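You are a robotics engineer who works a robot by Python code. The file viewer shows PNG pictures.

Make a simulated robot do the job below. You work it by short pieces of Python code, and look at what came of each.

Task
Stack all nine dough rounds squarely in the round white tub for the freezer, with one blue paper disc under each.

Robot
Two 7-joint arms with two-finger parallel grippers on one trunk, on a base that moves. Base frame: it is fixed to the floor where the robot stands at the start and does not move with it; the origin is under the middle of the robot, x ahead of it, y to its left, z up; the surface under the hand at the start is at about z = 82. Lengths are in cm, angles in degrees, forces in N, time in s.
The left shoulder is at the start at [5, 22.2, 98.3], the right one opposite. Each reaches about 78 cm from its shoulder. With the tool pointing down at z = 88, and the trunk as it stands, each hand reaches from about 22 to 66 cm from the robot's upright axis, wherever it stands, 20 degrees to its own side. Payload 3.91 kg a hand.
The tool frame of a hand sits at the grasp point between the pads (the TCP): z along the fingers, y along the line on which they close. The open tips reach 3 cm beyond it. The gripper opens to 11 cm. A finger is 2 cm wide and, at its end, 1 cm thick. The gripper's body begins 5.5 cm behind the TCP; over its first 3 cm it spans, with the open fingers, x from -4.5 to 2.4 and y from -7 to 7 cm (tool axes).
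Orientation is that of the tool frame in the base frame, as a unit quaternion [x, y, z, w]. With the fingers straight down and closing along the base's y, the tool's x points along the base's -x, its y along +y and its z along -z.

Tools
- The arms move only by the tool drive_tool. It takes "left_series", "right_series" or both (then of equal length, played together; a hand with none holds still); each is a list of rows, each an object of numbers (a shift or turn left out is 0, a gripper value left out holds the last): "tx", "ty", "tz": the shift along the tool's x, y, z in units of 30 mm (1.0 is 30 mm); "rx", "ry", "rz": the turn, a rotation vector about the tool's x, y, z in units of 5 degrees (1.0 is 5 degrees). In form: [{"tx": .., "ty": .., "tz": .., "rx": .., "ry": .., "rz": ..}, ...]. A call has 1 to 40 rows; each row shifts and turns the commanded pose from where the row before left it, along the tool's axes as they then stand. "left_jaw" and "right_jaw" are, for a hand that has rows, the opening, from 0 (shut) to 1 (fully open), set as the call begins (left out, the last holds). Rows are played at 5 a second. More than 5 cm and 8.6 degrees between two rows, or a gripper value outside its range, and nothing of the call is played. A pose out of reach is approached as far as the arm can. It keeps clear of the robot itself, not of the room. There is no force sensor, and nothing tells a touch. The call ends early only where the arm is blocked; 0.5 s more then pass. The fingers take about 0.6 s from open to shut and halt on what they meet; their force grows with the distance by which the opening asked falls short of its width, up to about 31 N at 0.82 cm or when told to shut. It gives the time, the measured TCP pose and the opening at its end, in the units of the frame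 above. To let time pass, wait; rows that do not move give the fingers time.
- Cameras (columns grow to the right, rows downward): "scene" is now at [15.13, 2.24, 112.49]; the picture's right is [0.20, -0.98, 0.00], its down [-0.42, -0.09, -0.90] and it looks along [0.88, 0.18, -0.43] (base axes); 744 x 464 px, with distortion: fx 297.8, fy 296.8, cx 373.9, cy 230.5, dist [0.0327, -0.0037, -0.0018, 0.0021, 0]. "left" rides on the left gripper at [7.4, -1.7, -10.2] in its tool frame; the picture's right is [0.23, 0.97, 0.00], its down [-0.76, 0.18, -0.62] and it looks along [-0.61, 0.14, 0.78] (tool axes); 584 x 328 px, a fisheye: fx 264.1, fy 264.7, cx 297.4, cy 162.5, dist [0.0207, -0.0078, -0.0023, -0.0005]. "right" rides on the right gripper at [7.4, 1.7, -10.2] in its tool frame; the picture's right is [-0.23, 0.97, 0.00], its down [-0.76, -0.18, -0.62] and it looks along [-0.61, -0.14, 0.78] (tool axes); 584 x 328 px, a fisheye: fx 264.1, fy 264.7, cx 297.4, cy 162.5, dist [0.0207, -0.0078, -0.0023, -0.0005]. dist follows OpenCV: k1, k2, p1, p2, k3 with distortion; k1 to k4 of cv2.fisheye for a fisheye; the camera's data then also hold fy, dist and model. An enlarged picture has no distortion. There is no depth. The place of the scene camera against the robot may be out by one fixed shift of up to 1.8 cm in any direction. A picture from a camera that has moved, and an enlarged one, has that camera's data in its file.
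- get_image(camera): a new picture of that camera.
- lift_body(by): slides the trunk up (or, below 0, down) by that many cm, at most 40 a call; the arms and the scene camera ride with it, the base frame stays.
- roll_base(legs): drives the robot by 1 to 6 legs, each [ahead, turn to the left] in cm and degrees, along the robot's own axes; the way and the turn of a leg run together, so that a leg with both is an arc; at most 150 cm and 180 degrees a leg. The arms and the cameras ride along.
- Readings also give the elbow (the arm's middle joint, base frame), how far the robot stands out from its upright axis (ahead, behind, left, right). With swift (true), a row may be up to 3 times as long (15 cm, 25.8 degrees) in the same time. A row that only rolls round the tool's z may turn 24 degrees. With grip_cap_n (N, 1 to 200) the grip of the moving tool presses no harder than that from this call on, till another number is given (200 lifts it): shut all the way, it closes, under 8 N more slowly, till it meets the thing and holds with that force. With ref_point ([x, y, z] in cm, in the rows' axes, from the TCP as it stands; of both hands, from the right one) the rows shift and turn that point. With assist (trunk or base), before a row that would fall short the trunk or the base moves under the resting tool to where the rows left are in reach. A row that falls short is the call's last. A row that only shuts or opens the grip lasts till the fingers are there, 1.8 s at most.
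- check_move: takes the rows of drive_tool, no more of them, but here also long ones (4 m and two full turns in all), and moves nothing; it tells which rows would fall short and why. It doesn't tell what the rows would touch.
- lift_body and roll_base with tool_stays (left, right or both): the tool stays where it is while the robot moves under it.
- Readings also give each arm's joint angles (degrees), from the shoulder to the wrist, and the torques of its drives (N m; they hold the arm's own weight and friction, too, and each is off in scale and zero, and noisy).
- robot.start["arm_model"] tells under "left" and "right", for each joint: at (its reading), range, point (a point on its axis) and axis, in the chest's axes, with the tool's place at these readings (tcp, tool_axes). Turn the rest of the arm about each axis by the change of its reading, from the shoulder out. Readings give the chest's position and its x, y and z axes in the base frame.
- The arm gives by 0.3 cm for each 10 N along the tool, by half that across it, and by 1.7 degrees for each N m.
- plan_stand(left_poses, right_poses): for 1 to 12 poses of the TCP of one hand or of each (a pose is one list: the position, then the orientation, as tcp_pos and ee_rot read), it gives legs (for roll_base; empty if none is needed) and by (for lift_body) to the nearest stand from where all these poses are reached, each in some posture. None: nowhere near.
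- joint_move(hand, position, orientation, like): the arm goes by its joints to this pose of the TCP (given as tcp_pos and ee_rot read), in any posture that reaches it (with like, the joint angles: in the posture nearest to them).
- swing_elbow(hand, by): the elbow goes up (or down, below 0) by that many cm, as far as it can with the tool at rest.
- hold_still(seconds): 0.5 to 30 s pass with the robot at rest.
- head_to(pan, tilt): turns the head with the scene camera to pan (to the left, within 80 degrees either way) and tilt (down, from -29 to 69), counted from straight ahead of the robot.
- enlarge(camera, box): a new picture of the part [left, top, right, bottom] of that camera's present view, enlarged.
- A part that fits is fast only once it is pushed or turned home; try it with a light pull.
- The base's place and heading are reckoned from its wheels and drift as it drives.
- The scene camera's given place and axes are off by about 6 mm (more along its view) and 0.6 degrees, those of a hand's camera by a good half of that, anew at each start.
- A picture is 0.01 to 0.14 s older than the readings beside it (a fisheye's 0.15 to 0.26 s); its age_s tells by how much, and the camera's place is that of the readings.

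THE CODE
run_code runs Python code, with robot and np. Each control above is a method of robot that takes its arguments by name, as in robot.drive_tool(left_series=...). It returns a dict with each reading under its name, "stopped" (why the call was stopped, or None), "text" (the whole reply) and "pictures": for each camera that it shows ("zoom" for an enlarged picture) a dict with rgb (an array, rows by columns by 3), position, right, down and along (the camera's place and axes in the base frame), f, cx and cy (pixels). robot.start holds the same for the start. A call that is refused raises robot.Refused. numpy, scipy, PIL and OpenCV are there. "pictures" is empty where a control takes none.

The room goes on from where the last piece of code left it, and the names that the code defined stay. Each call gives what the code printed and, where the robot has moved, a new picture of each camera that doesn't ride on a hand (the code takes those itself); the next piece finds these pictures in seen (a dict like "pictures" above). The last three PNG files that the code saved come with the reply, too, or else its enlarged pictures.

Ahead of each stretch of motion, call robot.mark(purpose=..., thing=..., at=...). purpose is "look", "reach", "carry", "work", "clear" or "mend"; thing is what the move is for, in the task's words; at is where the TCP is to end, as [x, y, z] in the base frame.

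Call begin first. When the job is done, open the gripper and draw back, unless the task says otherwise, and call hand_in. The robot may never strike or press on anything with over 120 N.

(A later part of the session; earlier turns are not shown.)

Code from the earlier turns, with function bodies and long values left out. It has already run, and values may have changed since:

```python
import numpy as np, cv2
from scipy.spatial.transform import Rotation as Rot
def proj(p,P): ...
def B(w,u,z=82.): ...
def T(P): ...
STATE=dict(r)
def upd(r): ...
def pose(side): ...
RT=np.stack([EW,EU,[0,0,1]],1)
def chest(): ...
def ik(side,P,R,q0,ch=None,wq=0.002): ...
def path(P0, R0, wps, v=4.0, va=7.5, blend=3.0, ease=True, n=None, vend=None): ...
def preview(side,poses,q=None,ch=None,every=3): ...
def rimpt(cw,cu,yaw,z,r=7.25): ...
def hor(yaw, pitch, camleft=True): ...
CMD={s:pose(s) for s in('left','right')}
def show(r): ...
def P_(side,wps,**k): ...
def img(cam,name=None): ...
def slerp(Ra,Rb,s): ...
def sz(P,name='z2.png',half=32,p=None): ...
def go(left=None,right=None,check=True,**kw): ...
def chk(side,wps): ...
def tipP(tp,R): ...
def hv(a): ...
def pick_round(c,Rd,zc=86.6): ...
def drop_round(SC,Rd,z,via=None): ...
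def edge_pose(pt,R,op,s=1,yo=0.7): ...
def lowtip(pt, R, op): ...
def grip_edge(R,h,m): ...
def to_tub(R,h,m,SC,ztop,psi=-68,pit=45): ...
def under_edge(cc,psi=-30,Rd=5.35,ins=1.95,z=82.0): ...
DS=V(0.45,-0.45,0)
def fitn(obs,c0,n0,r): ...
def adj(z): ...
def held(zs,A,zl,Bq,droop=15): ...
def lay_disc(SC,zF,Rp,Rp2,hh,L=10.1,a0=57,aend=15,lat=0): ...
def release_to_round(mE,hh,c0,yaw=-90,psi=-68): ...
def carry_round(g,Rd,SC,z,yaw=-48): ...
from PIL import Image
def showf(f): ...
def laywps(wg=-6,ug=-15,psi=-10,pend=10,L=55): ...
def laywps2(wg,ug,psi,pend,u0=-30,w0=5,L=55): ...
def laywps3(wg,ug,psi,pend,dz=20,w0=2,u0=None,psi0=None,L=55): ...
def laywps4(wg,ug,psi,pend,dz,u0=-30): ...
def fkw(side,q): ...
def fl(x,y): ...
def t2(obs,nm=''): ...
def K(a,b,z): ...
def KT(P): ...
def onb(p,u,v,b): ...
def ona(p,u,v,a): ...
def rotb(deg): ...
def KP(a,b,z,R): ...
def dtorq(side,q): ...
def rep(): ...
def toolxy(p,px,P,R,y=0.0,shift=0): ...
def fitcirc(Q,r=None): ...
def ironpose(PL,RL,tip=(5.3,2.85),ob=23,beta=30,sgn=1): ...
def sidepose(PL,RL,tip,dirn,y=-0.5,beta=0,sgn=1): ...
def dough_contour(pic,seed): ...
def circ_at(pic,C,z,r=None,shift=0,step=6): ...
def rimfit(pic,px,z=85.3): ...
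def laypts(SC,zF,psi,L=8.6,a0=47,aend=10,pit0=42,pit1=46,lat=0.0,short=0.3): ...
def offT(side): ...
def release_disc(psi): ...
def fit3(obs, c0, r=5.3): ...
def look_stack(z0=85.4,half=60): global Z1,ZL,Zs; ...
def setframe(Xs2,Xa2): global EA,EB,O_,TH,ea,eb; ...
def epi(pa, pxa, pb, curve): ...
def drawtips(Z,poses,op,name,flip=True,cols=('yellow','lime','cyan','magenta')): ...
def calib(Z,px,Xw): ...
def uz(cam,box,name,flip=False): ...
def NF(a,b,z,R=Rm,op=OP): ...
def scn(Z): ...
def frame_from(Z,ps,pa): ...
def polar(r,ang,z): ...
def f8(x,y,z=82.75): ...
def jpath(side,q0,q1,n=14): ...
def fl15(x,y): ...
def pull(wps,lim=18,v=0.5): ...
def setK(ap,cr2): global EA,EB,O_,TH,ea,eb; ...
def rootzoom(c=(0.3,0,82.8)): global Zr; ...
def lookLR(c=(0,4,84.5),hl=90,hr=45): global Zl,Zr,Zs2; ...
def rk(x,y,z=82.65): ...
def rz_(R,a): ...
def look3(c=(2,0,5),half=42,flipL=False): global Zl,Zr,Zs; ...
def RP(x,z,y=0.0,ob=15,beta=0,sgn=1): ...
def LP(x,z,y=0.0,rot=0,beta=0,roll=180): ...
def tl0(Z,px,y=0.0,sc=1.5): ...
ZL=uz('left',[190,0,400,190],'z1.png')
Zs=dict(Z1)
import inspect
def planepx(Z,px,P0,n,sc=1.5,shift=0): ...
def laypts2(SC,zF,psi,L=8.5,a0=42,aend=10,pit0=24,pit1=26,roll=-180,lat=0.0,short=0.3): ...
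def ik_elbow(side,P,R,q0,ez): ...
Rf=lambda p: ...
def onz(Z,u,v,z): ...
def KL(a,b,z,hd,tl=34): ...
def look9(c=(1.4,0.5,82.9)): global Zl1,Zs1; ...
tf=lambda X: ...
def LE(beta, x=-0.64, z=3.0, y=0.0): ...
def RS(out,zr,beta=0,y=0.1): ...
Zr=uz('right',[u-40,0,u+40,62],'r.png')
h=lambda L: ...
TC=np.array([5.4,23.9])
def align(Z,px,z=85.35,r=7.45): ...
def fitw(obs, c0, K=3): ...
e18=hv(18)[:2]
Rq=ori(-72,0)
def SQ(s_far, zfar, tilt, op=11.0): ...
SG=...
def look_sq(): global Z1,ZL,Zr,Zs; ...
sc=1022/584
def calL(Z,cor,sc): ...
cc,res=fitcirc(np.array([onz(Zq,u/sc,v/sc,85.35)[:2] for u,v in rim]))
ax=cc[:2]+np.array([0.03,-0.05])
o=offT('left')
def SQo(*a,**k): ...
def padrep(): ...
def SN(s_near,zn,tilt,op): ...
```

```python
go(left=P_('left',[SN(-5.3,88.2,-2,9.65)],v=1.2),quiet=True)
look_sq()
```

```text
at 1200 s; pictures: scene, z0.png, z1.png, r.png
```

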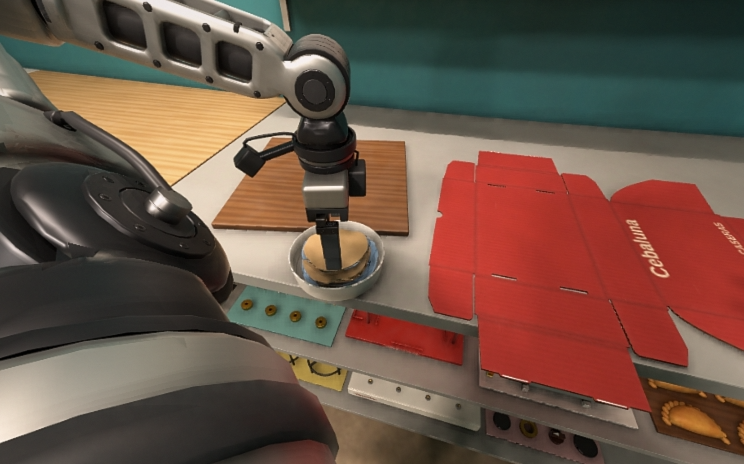

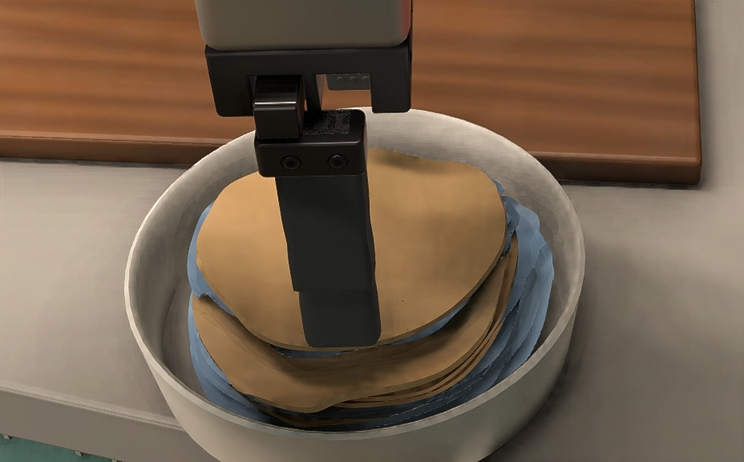

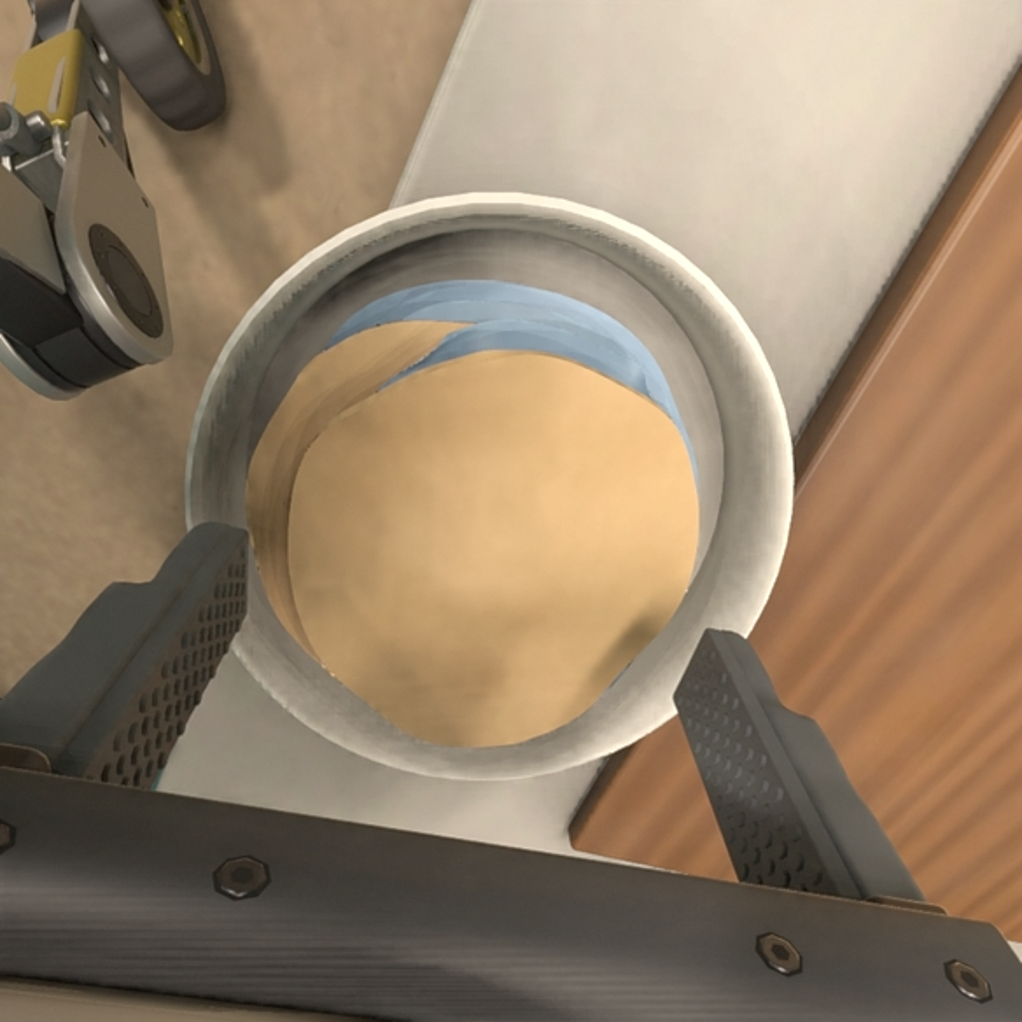

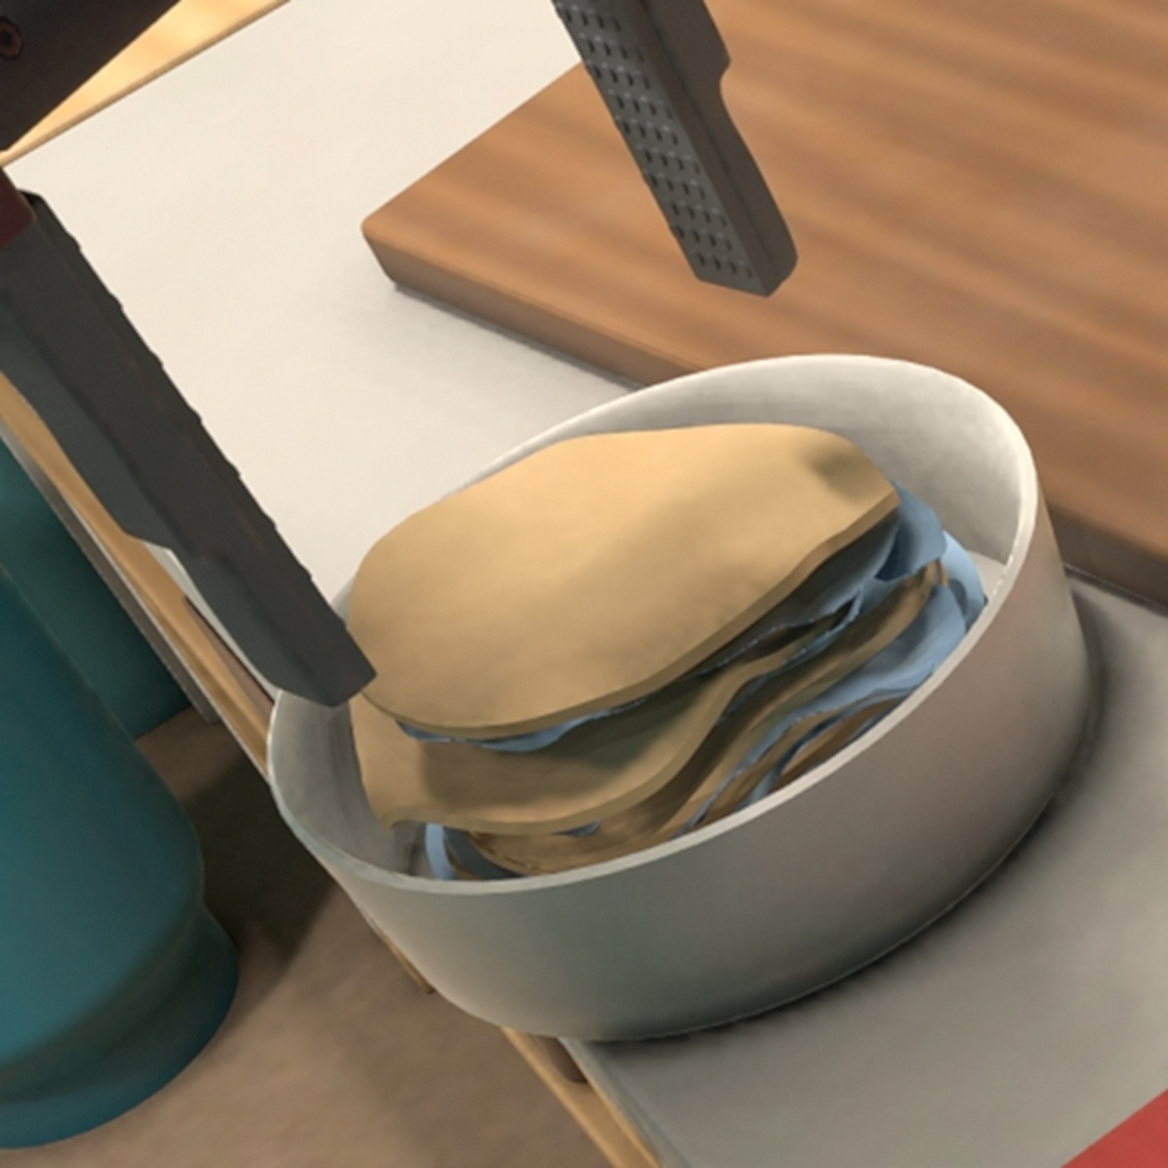

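```python
Pl,Rl=pose('left'); g_=lambda L:[(u/sc,v/sc) for u,v in L]
rr=h([(268,750),(283,680),(480,474),(560,426),(700,370),(830,354),(940,375),(1012,423),(1038,490),(1017,580),(952,680),(850,760),(720,833),(570,878),(440,890),(340,868),(287,822)])
rl=g_([(185,480),(200,390),(245,305),(320,238),(410,202),(500,191),(600,212),(700,275),(765,365),(794,480),(780,580),(750,635),(660,725),(580,765),(490,779),(400,768),(310,730),(240,665)])
rs=[(124,290),(140,225),(190,168),(250,132),(400,108),(480,125),(550,175),(584,255),(570,320),(510,380),(420,422),(320,435),(230,418),(160,370),(130,325)]
ZLc=dict(ZL); ZLc['position']=np.array(ZL['position'])+Rl@np.array([-0.1,0.28,0.17])
Ar=align(Zr,rr); Al=align(ZLc,rl); As=align(Zs,rs)
r9r=h([(348,620),(370,550),(420,510),(490,478),(565,440),(660,430),(760,423),(830,432),(870,460),(897,495),(850,525),(800,570),(740,620),(680,662),(610,695),(520,720),(440,722),(385,705),(357,670)])
r9l=g_([(289,530),(297,470),(325,425),(385,388),(450,360),(520,350),(590,367),(660,410),(693,470),(698,540),(680,605),(630,665),(580,715),(520,742),(450,745),(390,720),(330,670),(298,610)])
r9s=[(196,250),(205,215),(230,182),(420,158),(470,166),(498,190),(507,230),(485,275),(440,312),(385,338),(290,344),(250,330),(215,290)]
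f9=fitw([(Ar,r9r),(Al,r9l),(As,r9s)],[5.4,24,86.3]); print(f9[0][:4],f9[2])
r8r=h([(352,705),(360,765),(385,822),(440,820),(530,822),(600,803),(665,765),(725,685),(790,645)])
r8l=g_([(297,630),(260,560),(246,500),(262,440),(300,378),(350,337),(410,321),(470,323)])
r8s=[(192,298),(205,345),(240,390),(275,402),(320,406),(360,392),(420,378),(470,345),(495,300),(510,245)]
f8=fitw([(Ar,r8r),(Al,r8l),(As,r8s)],[4.6,23.6,85.6],K=3); print(f8[0][:4],f8[2]); print(f8[1])
print('tub',TC)
```

```text
[-0.02 -0.36 -0.07] 0.07
[-0.26  0.22 -0.03] 0.05
[-0.34 -0.14  0.21] 0.05
[ 5.51 24.06 86.2   5.01] 0.08
[ 4.74 23.74 85.51  5.2 ] 0.08
[[10.2 23.7 82.8]
 [ 9.2 26.3 84. ]
 [ 7.2 28.1 87.2]
 [ 4.7 28.7 88.4]
 [ 2.1 28.3 86.6]
 [ 0.  26.5 84.9]
 [-0.7 23.7 84.9]
 [ 0.2 21.1 85.3]
 [ 2.3 19.4 85.3]
 [ 4.7 18.7 85.9]
 [ 7.3 19.2 86.2]
 [ 9.4 21.  84.6]]
tub [ 5.4 23.9]
at 1200 s; pictures: none, as the robot has not moved
```

```python
H=26; eH=hv(H)[:2]
print(STATE['right_joint angles'])
def SCP(s,z,op=4.2,pit=52,lat=0.0,camleft=True):
    R=hor(H,pit,camleft); sy=-1 if camleft else 1
    pf=B(*(ax+s*eH+lat*np.array([-eH[1],eH[0]])),z)
    return (pf-R@np.array([0,sy*op/2,3.0]),R)
for cl_ in (True,False):
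    tg=SCP(-7.0,88.0,camleft=cl_)
    mid=(B(-7,5,97),slerp(CMD['right'][1],tg[1],0.7))
    pth=P_('right',[mid,tg,SCP(-6.1,84.9,camleft=cl_),SCP(-4.9,85.3,camleft=cl_)],v=3,blend=2); print(cl_,len(pth)); preview('right',pth,every=5)
pl=P_('left',[SQ(5.5,88,25,op=4.5),SQ(5.25,84.9,25,op=4.5)],v=2); preview('left',pl); print(chk('left',pl))
```

```text
[80.0, 32.8, -72.8, 75.5, -40.9, 66.5, -68.5]
True 19
0 [ -1.2 -23.  100.8] [ 80.  34. -73.  79. -42.  65. -68.] 0.0 elbow [-39. -37. 104.]
5 [-4.2 -8.7 98.9] [ 89.  30. -84. 108. -68.  46. -53.] 0.0 elbow [-37. -37. 108.]
10 [-6.6  5.6 96.7] [ 102.    7.  -93.  119. -104.   47.  -19.] 0.0 elbow [-27. -30. 114.]
15 [-1.6 18.8 92.3] [  86.  -23.  -90.   97. -124.   67.  -29.] 1.58 elbow [-19. -16. 106.]
16 [-0.6 20.7 90.7] [  78.  -23.  -90.   96. -131.   69.  -34.] 3.51 elbow [-20. -16. 102.]
17 [ 0.3 21.2 88.8] [  70.  -23.  -90.   94. -137.   70.  -39.] 4.05 elbow [-20. -16.  99.]
18 [ 1.  21.6 89. ] [  71.  -23.  -90.   93. -136.   69.  -39.] 4.56 elbow [-20. -16.  99.]
False 20
0 [ -1.2 -23.  100.8] [ 80.  34. -74.  80. -41.  63. -65.] 0.0 elbow [-39. -38. 104.]
5 [ -3.9 -10.1  99.1] [ 106.   35. -109.  116.  -59.   14.    4.] 0.0 elbow [-40. -37. 114.]
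10 [-6.6  3.1 97.3] [ 146.   -6. -126.  128.   -6.  -22.   31.] 0.0 elbow [-32. -17. 132.]
15 [-2.6 16.2 93.2] [ 114.  -23. -101.  102.   63.  -48.  -20.] 0.0 elbow [-21. -15. 118.]
16 [-1.6 18.9 92.3] [ 85. -23. -90.  98.  52. -69. -34.] 1.68 elbow [-19. -16. 105.]
17 [-0.6 20.7 90.7] [ 78. -23. -90.  96.  48. -70. -35.] 3.52 elbow [-20. -16. 102.]
18 [ 0.3 21.2 88.8] [ 70. -23. -90.  94.  43. -70. -39.] 4.05 elbow [-20. -16.  99.]
19 [ 1.  21.6 89. ] [ 71. -23. -90.  93.  44. -69. -39.] 4.55 elbow [-20. -16.  99.]
0 [ 5.3 23.8 91.4] [ 35. 117. -41. 137. 103. -72.  -3.] 0.0 elbow [ -6.  49. 119.]
3 [ 9.1 24.9 91.3] [ 34. 108. -43. 115. 119. -84. -22.] 0.0 elbow [ -3.  48. 115.]
6 [ 9.9 25.2 88.6] [ 32. 103. -45. 109. 120. -85. -26.] 0.0 elbow [ -2.  48. 113.]
every row is in reach
at 1200 s; pictures: scene
```

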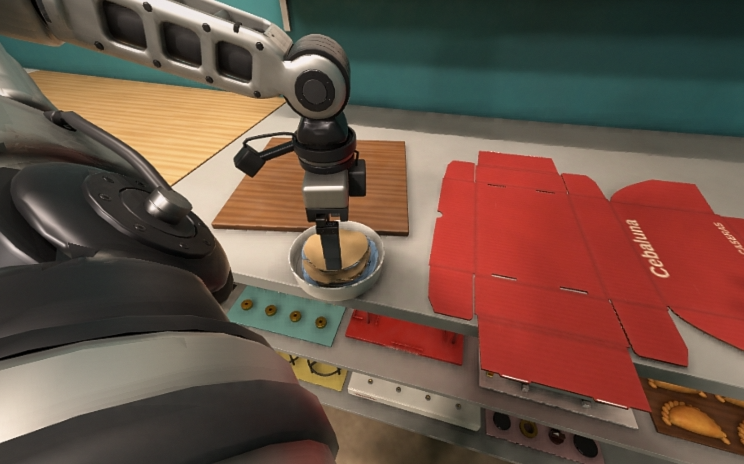

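```python
import linecache,re
fn=inspect.getsourcefile(LP) or LP.__code__.co_filename; print(fn, rimpt.__code__.co_filename, hor.__code__.co_filename)
keys=[k for k in linecache.cache if k.startswith(fn[:6])]
print(len(keys),keys[:3],keys[-3:])
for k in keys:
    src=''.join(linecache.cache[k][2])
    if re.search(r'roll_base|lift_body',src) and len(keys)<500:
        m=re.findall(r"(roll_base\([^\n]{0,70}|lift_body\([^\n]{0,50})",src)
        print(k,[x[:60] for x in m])
```

```text
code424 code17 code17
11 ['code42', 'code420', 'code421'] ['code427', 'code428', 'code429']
at 1200 s; pictures: none, as the robot has not moved
```

```python
keys=sorted([k for k in linecache.cache if re.fullmatch(r'code\d+',k)],key=lambda k:int(k[4:])); print(len(keys))
SRC={int(k[4:]):''.join(linecache.cache[k][2]) for k in keys}
for n,src in SRC.items():
    m=re.findall(r"(roll_base\([^\n;]{0,60}|lift_body\([^\n;]{0,45})",src)
    if m and n<260: print(n,m)
```

```text
539
9 ['lift_body(by=10)', 'roll_base(legs=[[12,12.8]])']
28 ['roll_base(legs=[[0,50],[12.6,0],[0,-50.2]]))']
29 ['roll_base(legs=[[0,-50.4]]))']
41 ['lift_body(by=14))']
50 ["roll_base(legs=[[-16,0]],tool_stays='right'))"]
57 ["roll_base(legs=[[15,0]],tool_stays='right'))"]
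89 ['roll_base(legs=[[-15,0]]))']
96 ['roll_base(legs=[[15.2,-25]]))']
97 ['roll_base(legs=[[15.2,-25]]))']
161 ['roll_base(legs=[[-10,0]]))']
228 ["lift_body(by=-25.5,tool_stays='left'))"]
232 ['roll_base(legs=[[12.5,-15]]))']
259 ['lift_body(by=11))', 'roll_base(legs=[[-17,0]]))']
at 1200 s; pictures: none, as the robot has not moved
```

```python
for n in range(60,220):
    s=SRC.get(n,'')
    if re.search(r'go\([^\n]*right=|joint_move',s) and re.search(r'blank|gR\(',s): print('#####',n); print(s[:750])
```

```text
##### 61

robot.mark(purpose='carry',thing='red box blank',at=newR[0].tolist())
r=go(right=P_('right',[newR],v=2,va=4.5))
Sh=img('scene')
u,v=proj(Sh,B(26,-10,98))[0]
Zh=avgzoom([int(u-95),int(v-70),int(u+95),int(v+85)],'scene',2); Image.fromarray(Zh['rgb'].astype(np.uint8)).save('z1.png')
im=Zh['rgb'].astype(np.uint8).copy()
for k in (9,8,7):
    P=O9+(circ(DF[k])[0]-O9s)@Ry.T
    for u,v in proj(Zh,P[::6]): cv2.circle(im,(int(u),int(v)),1,(255,255,0),-1)
Image.fromarray(im).save('z1.png')

##### 96

hp=(B(5.6,-11.6,141.5),gR(-17,54,180))
ps=P_('right',[hp],v=3,va=6)
t=robot.check_move(right_series=rows_from(*CMD['right'],ps))['text']; print(t)
Q=hangext(*hp); print(Q.min(0).round(0),Q.max(0).round(0))
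a=np.radians(-25); Rm=np.array([[np.cos(a),-np.sin(a)],[np.sin(a),np.cos(a)]])
Qw=(Q[:,:2]-[-40.9,4.9])@Rm.T+[-26.2,1.6]; print(Qw.min(0).round(0),Qw.max(0).round(0))
if t.startswith('every'):
    robot.mark(purpose='carry',thing='red box blank',at=B(9,-33,141.5).tolist())
    r=go(right=ps,quiet=True)
    r=upd(robot.roll_base(legs=[[15.2,-25]])); print(r['stopped'],r['robot x, y, heading'])
    r=upd(robot.head_to(pan=32,tilt=54))
    for s in CMD: CMD[s]=pose(s)
    show(r); print(T(chest()[0]))
    L13=img('left','l1.png')

##### 97

for hp in ((B(2.5,-13,141.5),gR(-17,54,180)),(B(1,-14,141.5),gR(-15,54,180))):
    ps=P_('right',[hp],v=3,va=6)
    t=robot.check_move(right_series=rows_from(*CMD['right'],ps))['text']; print(t)
    Q=hangext(*hp); Qw=(Q[:,:2]-[-40.9,4.9])@Rm.T+[-26.2,1.6]; print(Qw.min(0).round(0),Qw.max(0).round(0))
    if t.startswith('every'): break
if t.startswith('every'):
    robot.mark(purpose='carry',thing='red box blank',at=B(5.6,-33,141.5).tolist())
    r=go(right=ps,quiet=True)
    r=upd(robot.roll_base(legs=[[15.2,-25]])); print(r['stopped'],r['robot x, y, heading'])
    r=upd(robot.head_to(pan=32,tilt=54))
    for s in CMD: CMD[s]=pose(s)
    show(r); print(T(chest()[0]))
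    L13=img('left','l1.png')
at 1200 s; pictures: none, as the robot has not moved
```

```python
c,C=chest(); print(T(c),STATE['stands out'],STATE['trunk travel left (down, up)'])
Rz=lambda a:Rot.from_euler('z',a,degrees=True).as_matrix()
ch0=(c,Rz(40)@C)
Pr,Rr=CMD['right']; Pr1=c+Rz(40)@(Pr-c); Rr1=Rz(40)@Rr; print('right rides to',T(Pr1))
q=np.array(STATE['left_joint angles'],float)
for a in (10,20,30,40): q,e,el=ik('left',*CMD['left'],q,(c,Rz(a)@C)); print(a,q.round(0),round(e,2),el.round(0))
ql=preview('left',path(*CMD['left'],[SQ(5.5,88,25,op=4.5),SQ(5.25,84.9,25,op=4.5)],v=2),q,ch0)
for cl_ in (True,False):
    tg=SCP(-7.0,88.0,camleft=cl_)
    mid=(B(-3,12,97),slerp(Rr1,tg[1],0.7))
    pth=path(Pr1,Rr1,[mid,tg,SCP(-6.1,84.9,camleft=cl_),SCP(-4.9,85.3,camleft=cl_)],v=3,blend=2); print(cl_,len(pth)); preview('right',pth,STATE['right_joint angles'],ch0,every=4)
```

```text
[-37.72  10.62 107.91] [58.7, 29.3, 56.4, 43.8] [-32.0, 16.2]
right rides to [ 12.59   7.76 100.93]
10 [ -7. 121.  -1. 134. 106. -63.   0.] 0.0 [ -6.  47. 123.]
20 [-29. 135.  19. 126. 113. -56.  -4.] 0.0 [ -7.  45. 126.]
30 [-40. 146.  31. 117. 119. -54.  -9.] 0.0 [ -9.  44. 126.]
40 [-62. 147.  60. 107. 107. -71.  -6.] 0.0 [ -9.  47. 119.]
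0 [ 5.3 23.8 91.4] [-63. 147.  61. 104. 109. -72.  -9.] 0.0 elbow [ -9.  47. 119.]
1 [ 6.6 24.1 91.4] [-66. 147.  62.  97. 115. -76. -17.] 0.33 elbow [ -8.  47. 118.]
2 [ 8.  24.6 91.5] [-66. 147.  60.  91. 124. -78. -25.] 1.61 elbow [ -8.  47. 118.]
3 [ 9.1 24.9 91.3] [-66. 147.  57.  87. 130. -80. -31.] 2.99 elbow [ -8.  47. 117.]
4 [ 9.9 25.2 90.6] [-66. 147.  55.  84. 134. -81. -34.] 4.2 elbow [ -8.  48. 117.]
5 [ 9.9 25.2 89.2] [-66. 147.  53.  85. 135. -79. -36.] 4.75 elbow [ -8.  48. 117.]
6 [ 9.9 25.2 88.6] [-66. 147.  52.  85. 135. -78. -36.] 4.89 elbow [ -8.  48. 117.]
True 14
0 [ 11.9   7.9 100.8] [ 81.  35. -74.  80. -43.  64. -67.] 0.0 elbow [ -8. -27. 104.]
4 [ 3.4 10.3 98.6] [ 94.  41. -87. 113. -76.  50. -38.] 0.0 elbow [ -9. -30. 110.]
8 [-2.4 14.6 95.4] [ 103.   24.  -95.  128. -112.   64.   -1.] 0.0 elbow [ -6. -22. 114.]
12 [ 0.4 21.2 88.8] [ 100.    1. -106.  112. -127.   71.    5.] 0.0 elbow [ -3. -11. 112.]
13 [ 1.  21.6 89. ] [ 100.    1. -105.  110. -126.   71.    4.] 0.0 elbow [ -3. -10. 112.]
False 23
0 [ 12.2   7.9 100.8] [ 80.  35. -73.  79. -41.  63. -66.] 0.0 elbow [ -8. -27. 104.]
4 [ 7.8  9.1 99.7] [ 83.  47. -84. 106. -48.  31. -31.] 0.0 elbow [-11. -32. 105.]
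8 [ 3.4 10.3 98.6] [  81.   50.  -85.  127. -120.   26.   65.] 0.0 elbow [-13. -33. 105.]
12 [-1.1 11.5 97.5] [  69.   40.  -74.  141. -145.   62.  111.] 0.0 elbow [-10. -29. 100.]
16 [-2.2 15.4 94.9] [  67.   18.  -74.  135. -149.   92.  139.] 0.0 elbow [ -6. -19.  97.]
20 [-0.6 20.7 90.6] [  62.    1.  -74.  115. -149.  102.  156.] 0.0 elbow [ -6. -11.  94.]
22 [ 1.  21.6 89. ] [  61.    1.  -75.  110. -150.   98.  155.] 0.0 elbow [ -6. -11.  94.]
at 1200 s; pictures: none, as the robot has not moved
```

```python
for ez in (112,108,104):
    q,e,el=ik_elbow('left',*CMD['left'],[55,109,-47,135,104,-88,0],ez); print('start',ez,q.round(0),round(e,2),el.round(0))
    for a in (10,20,30,40): q,e,el=ik('left',*CMD['left'],q,(c,Rz(a)@C))
    print(' turned',q.round(0),round(e,2),el.round(0))
    ql=preview('left',path(*CMD['left'],[SQ(5.5,88,25,op=4.5),SQ(5.25,84.9,25,op=4.5)],v=2),q,ch0,every=6)
```

```text
start 112 [ 64. 108. -62. 140.  95. -86.   2.] 0.0 [ -6.  50. 112.]
 turned [  78.   36.  -70.  107.   82. -104.   -4.] 0.0 [ -8.  49. 103.]
0 [ 5.3 23.8 91.4] [  78.   36.  -70.  104.   84. -105.   -6.] 0.0 elbow [ -8.  49. 103.]
6 [ 9.9 25.2 88.6] [  76.   27.  -69.   69.   95. -111.  -27.] 0.0 elbow [ -6.  44. 102.]
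start 108 [ 91. 106. -85. 140.  93. -94.   2.] 0.0 [ -5.  51. 108.]
 turned [ 91.  38. -87. 107.  90. -94.  -3.] 0.0 [ -8.  50. 108.]
0 [ 5.3 23.8 91.4] [ 91.  38. -86. 104.  92. -94.  -5.] 0.0 elbow [ -8.  49. 108.]
6 [ 9.9 25.2 88.6] [  84.   28.  -84.   69.  106. -103.  -28.] 0.0 elbow [ -6.  45. 105.]
start 104 [ 120.  107. -109.  140.   90. -103.    3.] 0.0 [ -5.  50. 104.]
 turned [ 106.   37. -105.  107.   99.  -81.   -4.] 0.0 [ -8.  49. 114.]
0 [ 5.3 23.8 91.4] [ 105.   37. -104.  104.  101.  -82.   -7.] 0.0 elbow [ -8.  49. 114.]
6 [ 9.9 25.2 88.6] [  94.   28. -101.   69.  118.  -95.  -31.] 0.0 elbow [ -5.  45. 109.]
at 1200 s; pictures: none, as the robot has not moved
```

```python
robot.mark(purpose='mend',thing='dough round (square the eighth)',at=SQ(5.25,84.9,25,op=4.5)[0].tolist())
go(left=P_('left',[SQ(5.4,90.0,22,op=4.5)],v=2),lj=4.5)
dz=109.5-STATE['left_elbow'][2]
r=upd(robot.swing_elbow(hand='left',by=round(dz,1))); print(STATE['left_joint angles'],T(np.array(STATE['left_elbow'])).round(1))
q=np.array(STATE['left_joint angles'],float); c,C=chest()
for a in (10,20,30,40): q,e,el=ik('left',*CMD['left'],q,(c,Rz(a)@C))
print(q.round(0),e)
if q[0]>40 and e<0.1:
    r=upd(robot.roll_base(legs=[[0,40]],tool_stays='left')); print(r['stopped'],STATE['robot x, y, heading']); 
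    for s in CMD: CMD[s]=pose(s)
    r=upd(robot.head_to(pan=18,tilt=42)); show(r); print(T(chest()[0]))
```

```text
left wuz [ 9.92 25.12 93.84] off [ 0.08 -0.05  0.22] rot [ 0.   0.2 -0.2] w 4.51 q [33.0, 107.0, -38.0, 111.0, 122.0, -91.0, -23.0] elb [ -3.  48. 115.]
right wuz [ -0.87 -24.07 100.92] off [ 0.15 -0.16 -0.01] rot [ 0.2 -0.1  0. ] w 4.01 q [80.0, 33.0, -73.0, 76.0, -41.0, 66.0, -68.0] elb [-38. -37. 104.]
t 1201.2 stopped None
[64.3, 100.3, -61.0, 110.6, 116.4, -99.2, -18.0] [ -2.6  48.6 110.2]
[  82.   28.  -70.   72.   99. -113.  -23.] 0.00043835608000978557
None [1.7, 10.99, 13.3]
left wuz [ 9.75 25.79 93.7 ] off [-0.01  0.01  0.  ] rot [-0.1 -0.2  0.1] w 4.51 q [81.0, 27.0, -68.0, 71.0, 97.0, -115.0, -23.0] elb [ -6.  45. 104.]
right wuz [ 12.76   8.56 100.79] off [-0.01  0.01  0.  ] rot [ 0.1  0.  -0.1] w 4.01 q [80.0, 33.0, -72.0, 76.0, -41.0, 67.0, -68.0] elb [ -7. -26. 104.]
t 1210.4 stopped None
[-37.72  10.62 107.88]
at 1210 s; pictures: scene
```

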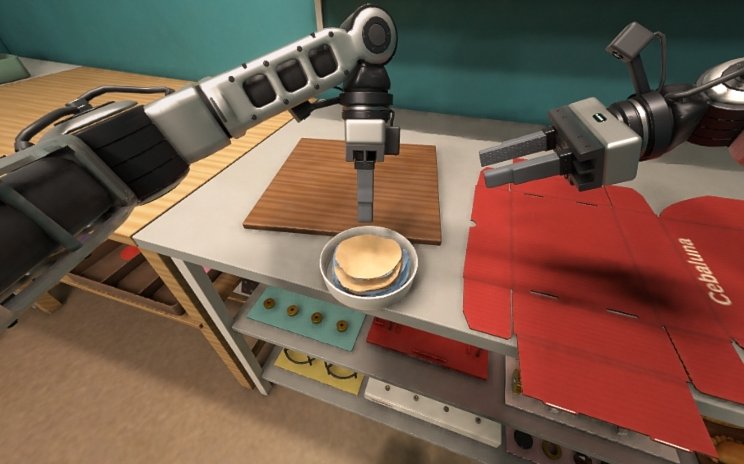

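```python
L=img('left'); u,v=proj(L,B(5.5,24.3,85.5))[0]; ZL=uz('left',[max(u-120,0),max(v-100,0),u+120,v+130],'z1.png'); Image.open('z1.png').resize((1022,1022),Image.BICUBIC).save('z1.png')
Z1=sz(B(5.5,24.3,86),'z0.png',half=44)
print(chk('left',P_('left',[SQ(5.5,86.5,25,op=4.5),SQ(5.25,84.9,25,op=4.5)])))
tg=SCP(-7.3,88.3); mid=(B(-3,12,97),slerp(CMD['right'][1],tg[1],0.7))
print(chk('right',P_('right',[mid,tg,SCP(-6.1,84.9),SCP(-4.9,85.3)],v=3,blend=2)))
```

```text
every row is in reach
every row is in reach
at 1210 s; pictures: scene, z1.png, z0.png
```

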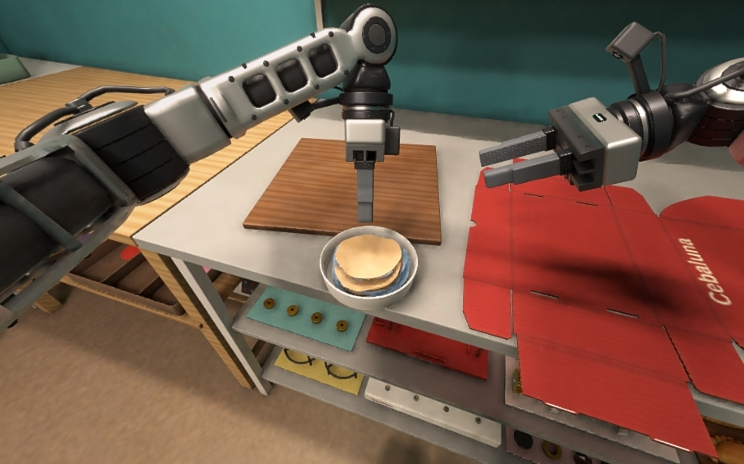

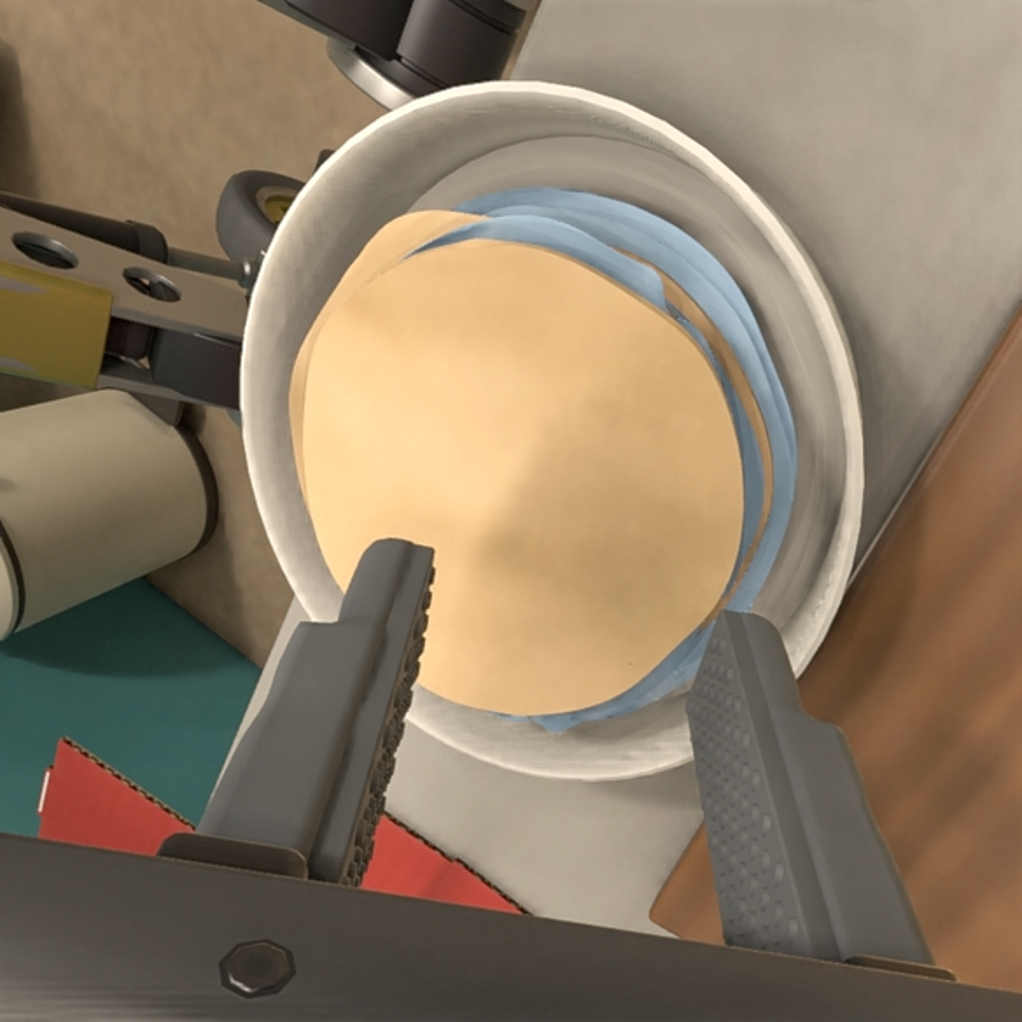

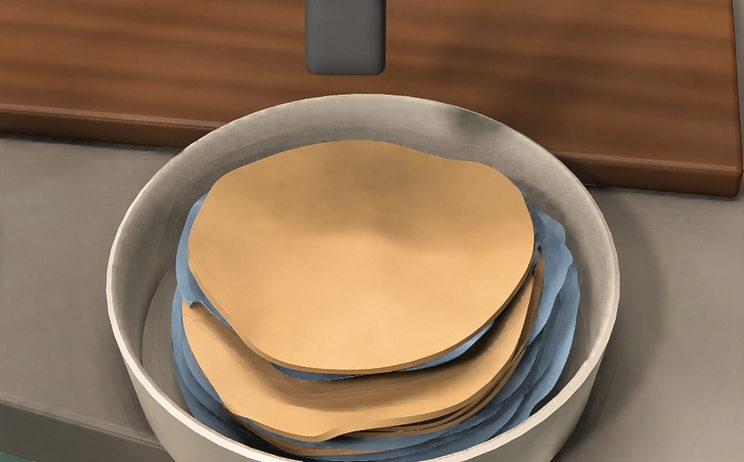

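```python
import linecache,re
keys=sorted([k for k in linecache.cache if re.fullmatch(r'code\d+',k)],key=lambda k:int(k[4:]))
SRC={int(k[4:]):''.join(linecache.cache[k][2]) for k in keys}
print(ax,cc,TC,e18,eH,DS)
p=img('scene','s.png')
Z1=sz(B(5.5,24.3,86),'z0.png',half=44,p=p)
L=img('left'); u,v=proj(L,B(5.5,24.3,85.5))[0]; ZL=uz('left',[max(u-120,0),max(v-100,0),u+120,v+130],'z1.png'); print(ZL['rgb'].shape); Image.open('z1.png').resize((1022,1022),Image.BICUBIC).save('z1.png')
print(Z1['rgb'].shape)
```

```text
[ 5.62 23.81] [ 5.59 23.86  7.3 ] [ 5.4 23.9] [0.95 0.31] [0.9  0.44] [ 0.54 -0.34  0.  ]
(584, 584, 3)
(462, 744, 3)
at 1210 s; pictures: s.png, z0.png, z1.png
```

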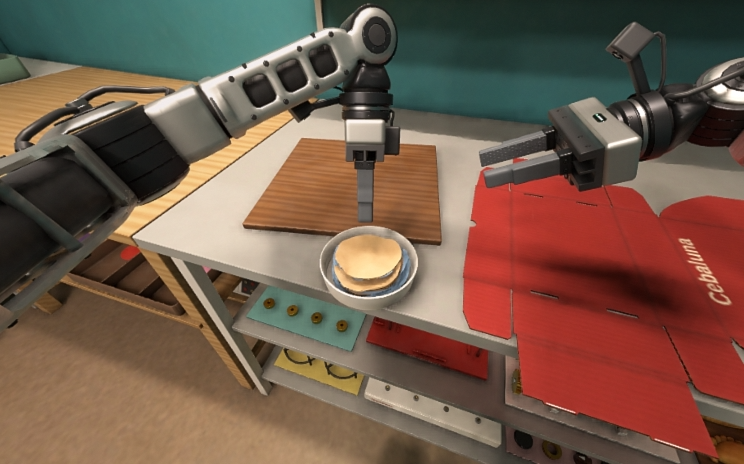

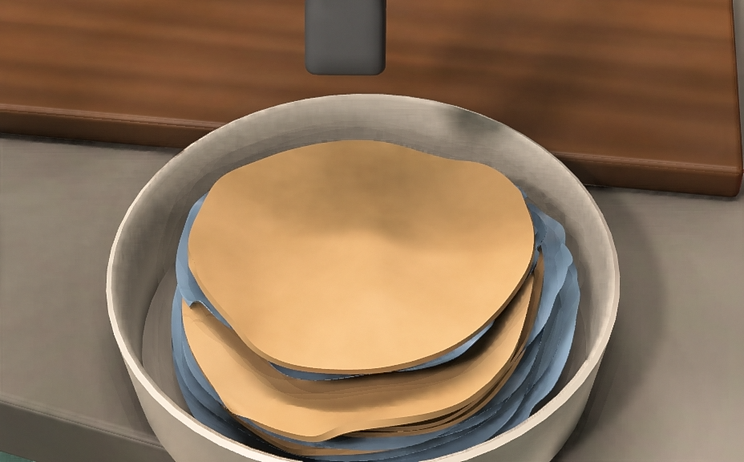

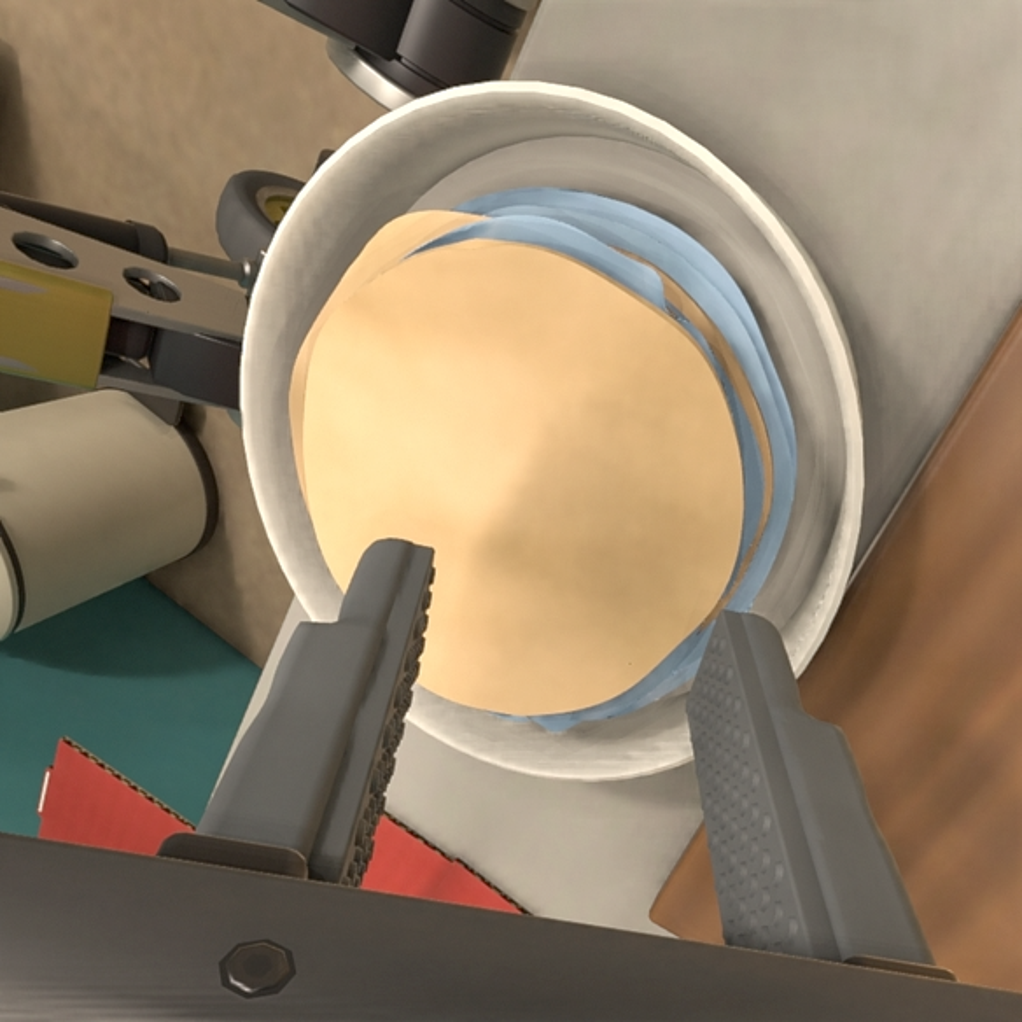

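```python
sc=1022/584
Pl,Rl=pose('left')
ZLc=dict(ZL); ZLc['position']=np.array(ZL['position'])+Rl@np.array([-0.1,0.28,0.17])
rl=[(u/sc,v/sc) for u,v in [(240,400),(265,260),(340,150),(430,95),(510,81),(620,103),(730,170),(815,275),(862,440),(852,570),(800,675),(680,765),(590,779),(490,760),(300,600),(258,510)]]
for z in (85.2,85.35,85.6):
    Q=np.array([onz(ZLc,u,v,z)[:2] for u,v in rl]); print(z,fitcirc(Q))
rs=[(107,285),(118,225),(165,165),(230,120),(300,99),(360,94),(440,103),(510,130),(570,175),(608,230),(619,285),(606,345),(570,405),(510,450),(200,440),(150,390),(120,340)]
for z in (85.2,85.35,85.6):
    Q=np.array([onz(Z1,u,v,z)[:2] for u,v in rs]); print(z,fitcirc(Q))
print(o, SG)
print(SRC[530][:2500])
```

```text
85.2 (array([ 5.66, 23.84,  7.39]), array([ 0.03, -0.01, -0.03, -0.  , -0.  , -0.03, -0.01,  0.03, -0.01,  0.03,  0.02,  0.03, -0.03, -0.07,  0.  ,  0.06]))
85.35 (array([ 5.69, 23.91,  7.33]), array([ 0.03, -0.01, -0.03, -0.  , -0.  , -0.03, -0.01,  0.03, -0.01,  0.03,  0.02,  0.02, -0.03, -0.07,  0.  ,  0.06]))
85.6 (array([ 5.75, 24.04,  7.23]), array([ 0.03, -0.01, -0.02, -0.  , -0.  , -0.03, -0.01,  0.03, -0.01,  0.03,  0.02,  0.02, -0.03, -0.07,  0.  ,  0.06]))
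85.2 (array([ 4.94, 24.45,  7.49]), array([-0.06,  0.05,  0.01,  0.14,  0.1 ,  0.04, -0.01, -0.09, -0.12, -0.06, -0.05, -0.04,  0.12,  0.18,  0.07, -0.14, -0.15]))
85.35 (array([ 4.81, 24.4 ,  7.46]), array([-0.06,  0.05,  0.01,  0.14,  0.1 ,  0.04, -0.01, -0.09, -0.12, -0.06, -0.05, -0.04,  0.12,  0.18,  0.07, -0.14, -0.15]))
85.6 (array([ 4.59, 24.32,  7.4 ]), array([-0.06,  0.05,  0.01,  0.14,  0.1 ,  0.04, -0.01, -0.09, -0.12, -0.06, -0.04, -0.04,  0.12,  0.18,  0.07, -0.14, -0.15]))
[0.21 0.02 0.03] 1
for op,tl in ((10.55,2.4),(10.1,1.6),(9.65,1.2)):
    go(left=[SQo(4.62,85.25,tl,op=op)],lj=op,quiet=True)
padrep(); look_sq()
at 1210 s; pictures: none, as the robot has not moved
```

```python
Pr,Rr=pose('right'); print(T(Pr),RT.T@Rr,STATE['right_width'])
Zf=sz(Pr+Rr@np.array([0,0,1.0]),'z0.png',half=30)
pR=img('right','r.png')
Zr=uz('right',[200,120,420,300],'z1.png')
```

```text
[ 12.76   8.56 100.79] [[-0.08  0.98 -0.18]
 [ 0.38  0.19  0.9 ]
 [ 0.92  0.   -0.39]] 4.01
at 1210 s; pictures: z0.png, r.png, z1.png
```

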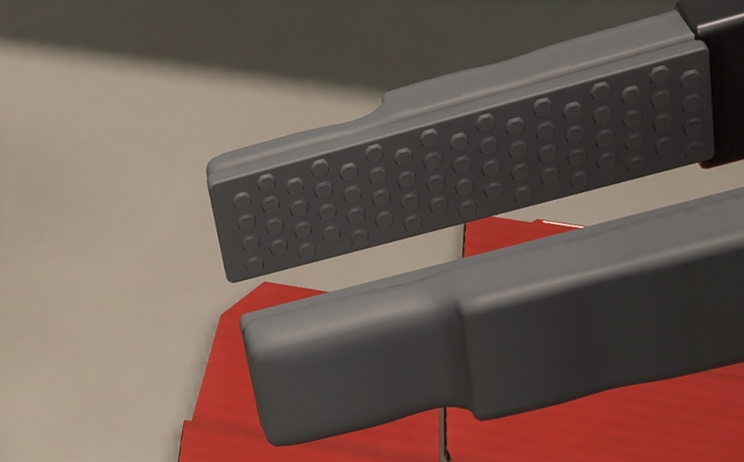

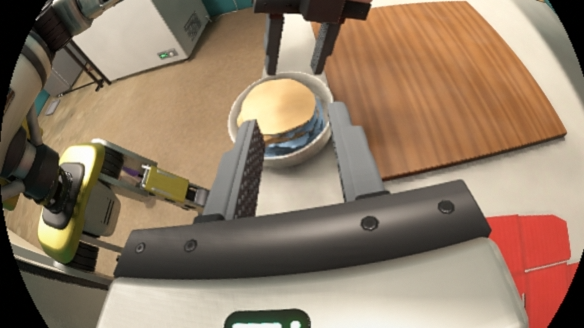

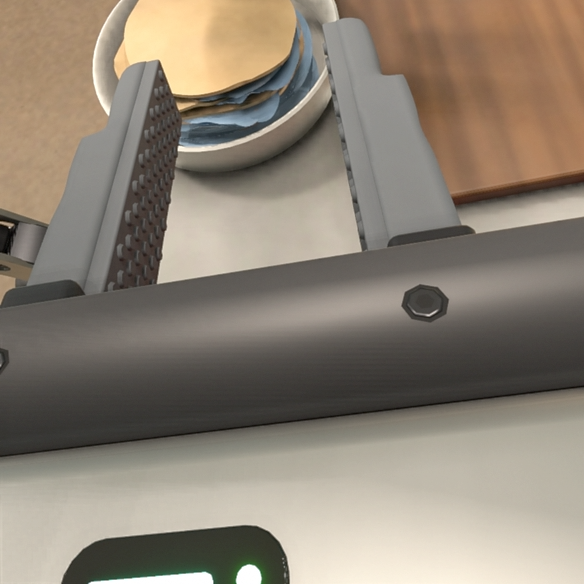

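```python
for n,s in SRC.items():
    for line in s.splitlines():
        if '#' in line and n<536 and not '#####' in line: print(n,line.strip()[:200])
```

```text
14 # tub rim fit from three head views
15 # rounds in several views
16 STATE=dict(r)   # last readings
16 RT=np.stack([EW,EU,[0,0,1]],1)   # bench axes in base
16 # tool down, closing along u; yaw about up (deg), tilt>0: fingers point away along the yawed heading, roll: about heading
16 # wps: list of (P,R); rounded corners, eased ends; v cm/row, va deg/row
17 a=np.radians(yaw); yv=np.array([-np.sin(a),np.cos(a)])  # tool y in (w,u)
17 # fingers along heading yaw, pitched down by pitch; closing vertical
19 # left/right: lists of poses
48 # grip pose for chord angle th, blank yawed by psi about the far end, tool pitch phi
59 tv=V(-0.2,0.98,0); tv/=np.linalg.norm(tv); hv=np.cross(tv,up)   # hv: horizontal, away
86 # shelf edge
95 # blank hanging about 20 deg steeper than the tool
105 # for each point A in pa find best match on polyline Bp in pb
164 # sheet leaves the tips along tool z, bends toward -y (down) with curvature falling off toward the free end
182 def lowtip(pt,R,op): # lower finger's rounded outer tip edge rests on pt
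188 # tub rim from the same two views
240 # scene shift from 9-left (347,437)
267 # obs: list of (pic, pixel list); fits centre + tilt
274 # point pxa in pa against a polyline in pb: best triangulation
357 # left fingertip at (x,y,z) of the smoothing frame; rot: in-plane turn (fingers toward -x), beta: roll
417 # calibrate scene on the fingertip corners
426 # the hand is at roll -180: undo it the way it came
446 # calibrate the scene view on the near fingertip corners
453 # top round outline
458 # rounds from the scene picture
469 # calibrate scene on blank features
491 # left pose with the pads' -x edge at (x,y) of the frame, rolled by beta about that edge
519 # align the two cameras on the tub rim, then triangulate
522 # rim with harmonics in height, fixed arc length
523 # far pad's tip at s_far along e18 from the axis, height zfar; tilt>0 raises the near finger
at 1210 s; pictures: none, as the robot has not moved
```

```python
p=img('scene'); Zs0=sz(B(4.0,24.3,85.3),'z0.png',half=44,p=p); im=Image.open('z0.png'); im.resize((im.width*3//2,im.height*3//2),Image.BICUBIC).save('z0.png')
pR=img('right'); u,v=proj(pR,B(5.5,23.9,85.4))[0]; Zr0=uz('right',[u-60,v-55,u+60,v+55],'r.png'); im=Image.open('r.png'); print(im.size); im.resize((im.width*7//4,im.height*7//4),Image.BICUBIC).save('r.png')
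a=ZL['rgb'].astype(float); g=a[...,2]-0.0*a[...,0]
im=np.clip((a-np.array([170,130,70]))*np.array([3,2.6,2.4]),0,255).astype(np.uint8)
Image.fromarray(im[80:440,120:480]).resize((1080,1080),Image.BICUBIC).save('z1.png')
print(T(np.array(ZL['position'])),T(np.array(Zs0['position'])),T(np.array(Zr0['position'])))
```

```text
(584, 584)
[  9.51  33.47 103.9 ] [-24.2   13.83 118.9 ] [ 15.59   2.47 111.6 ]
at 1210 s; pictures: z0.png, r.png, z1.png
```

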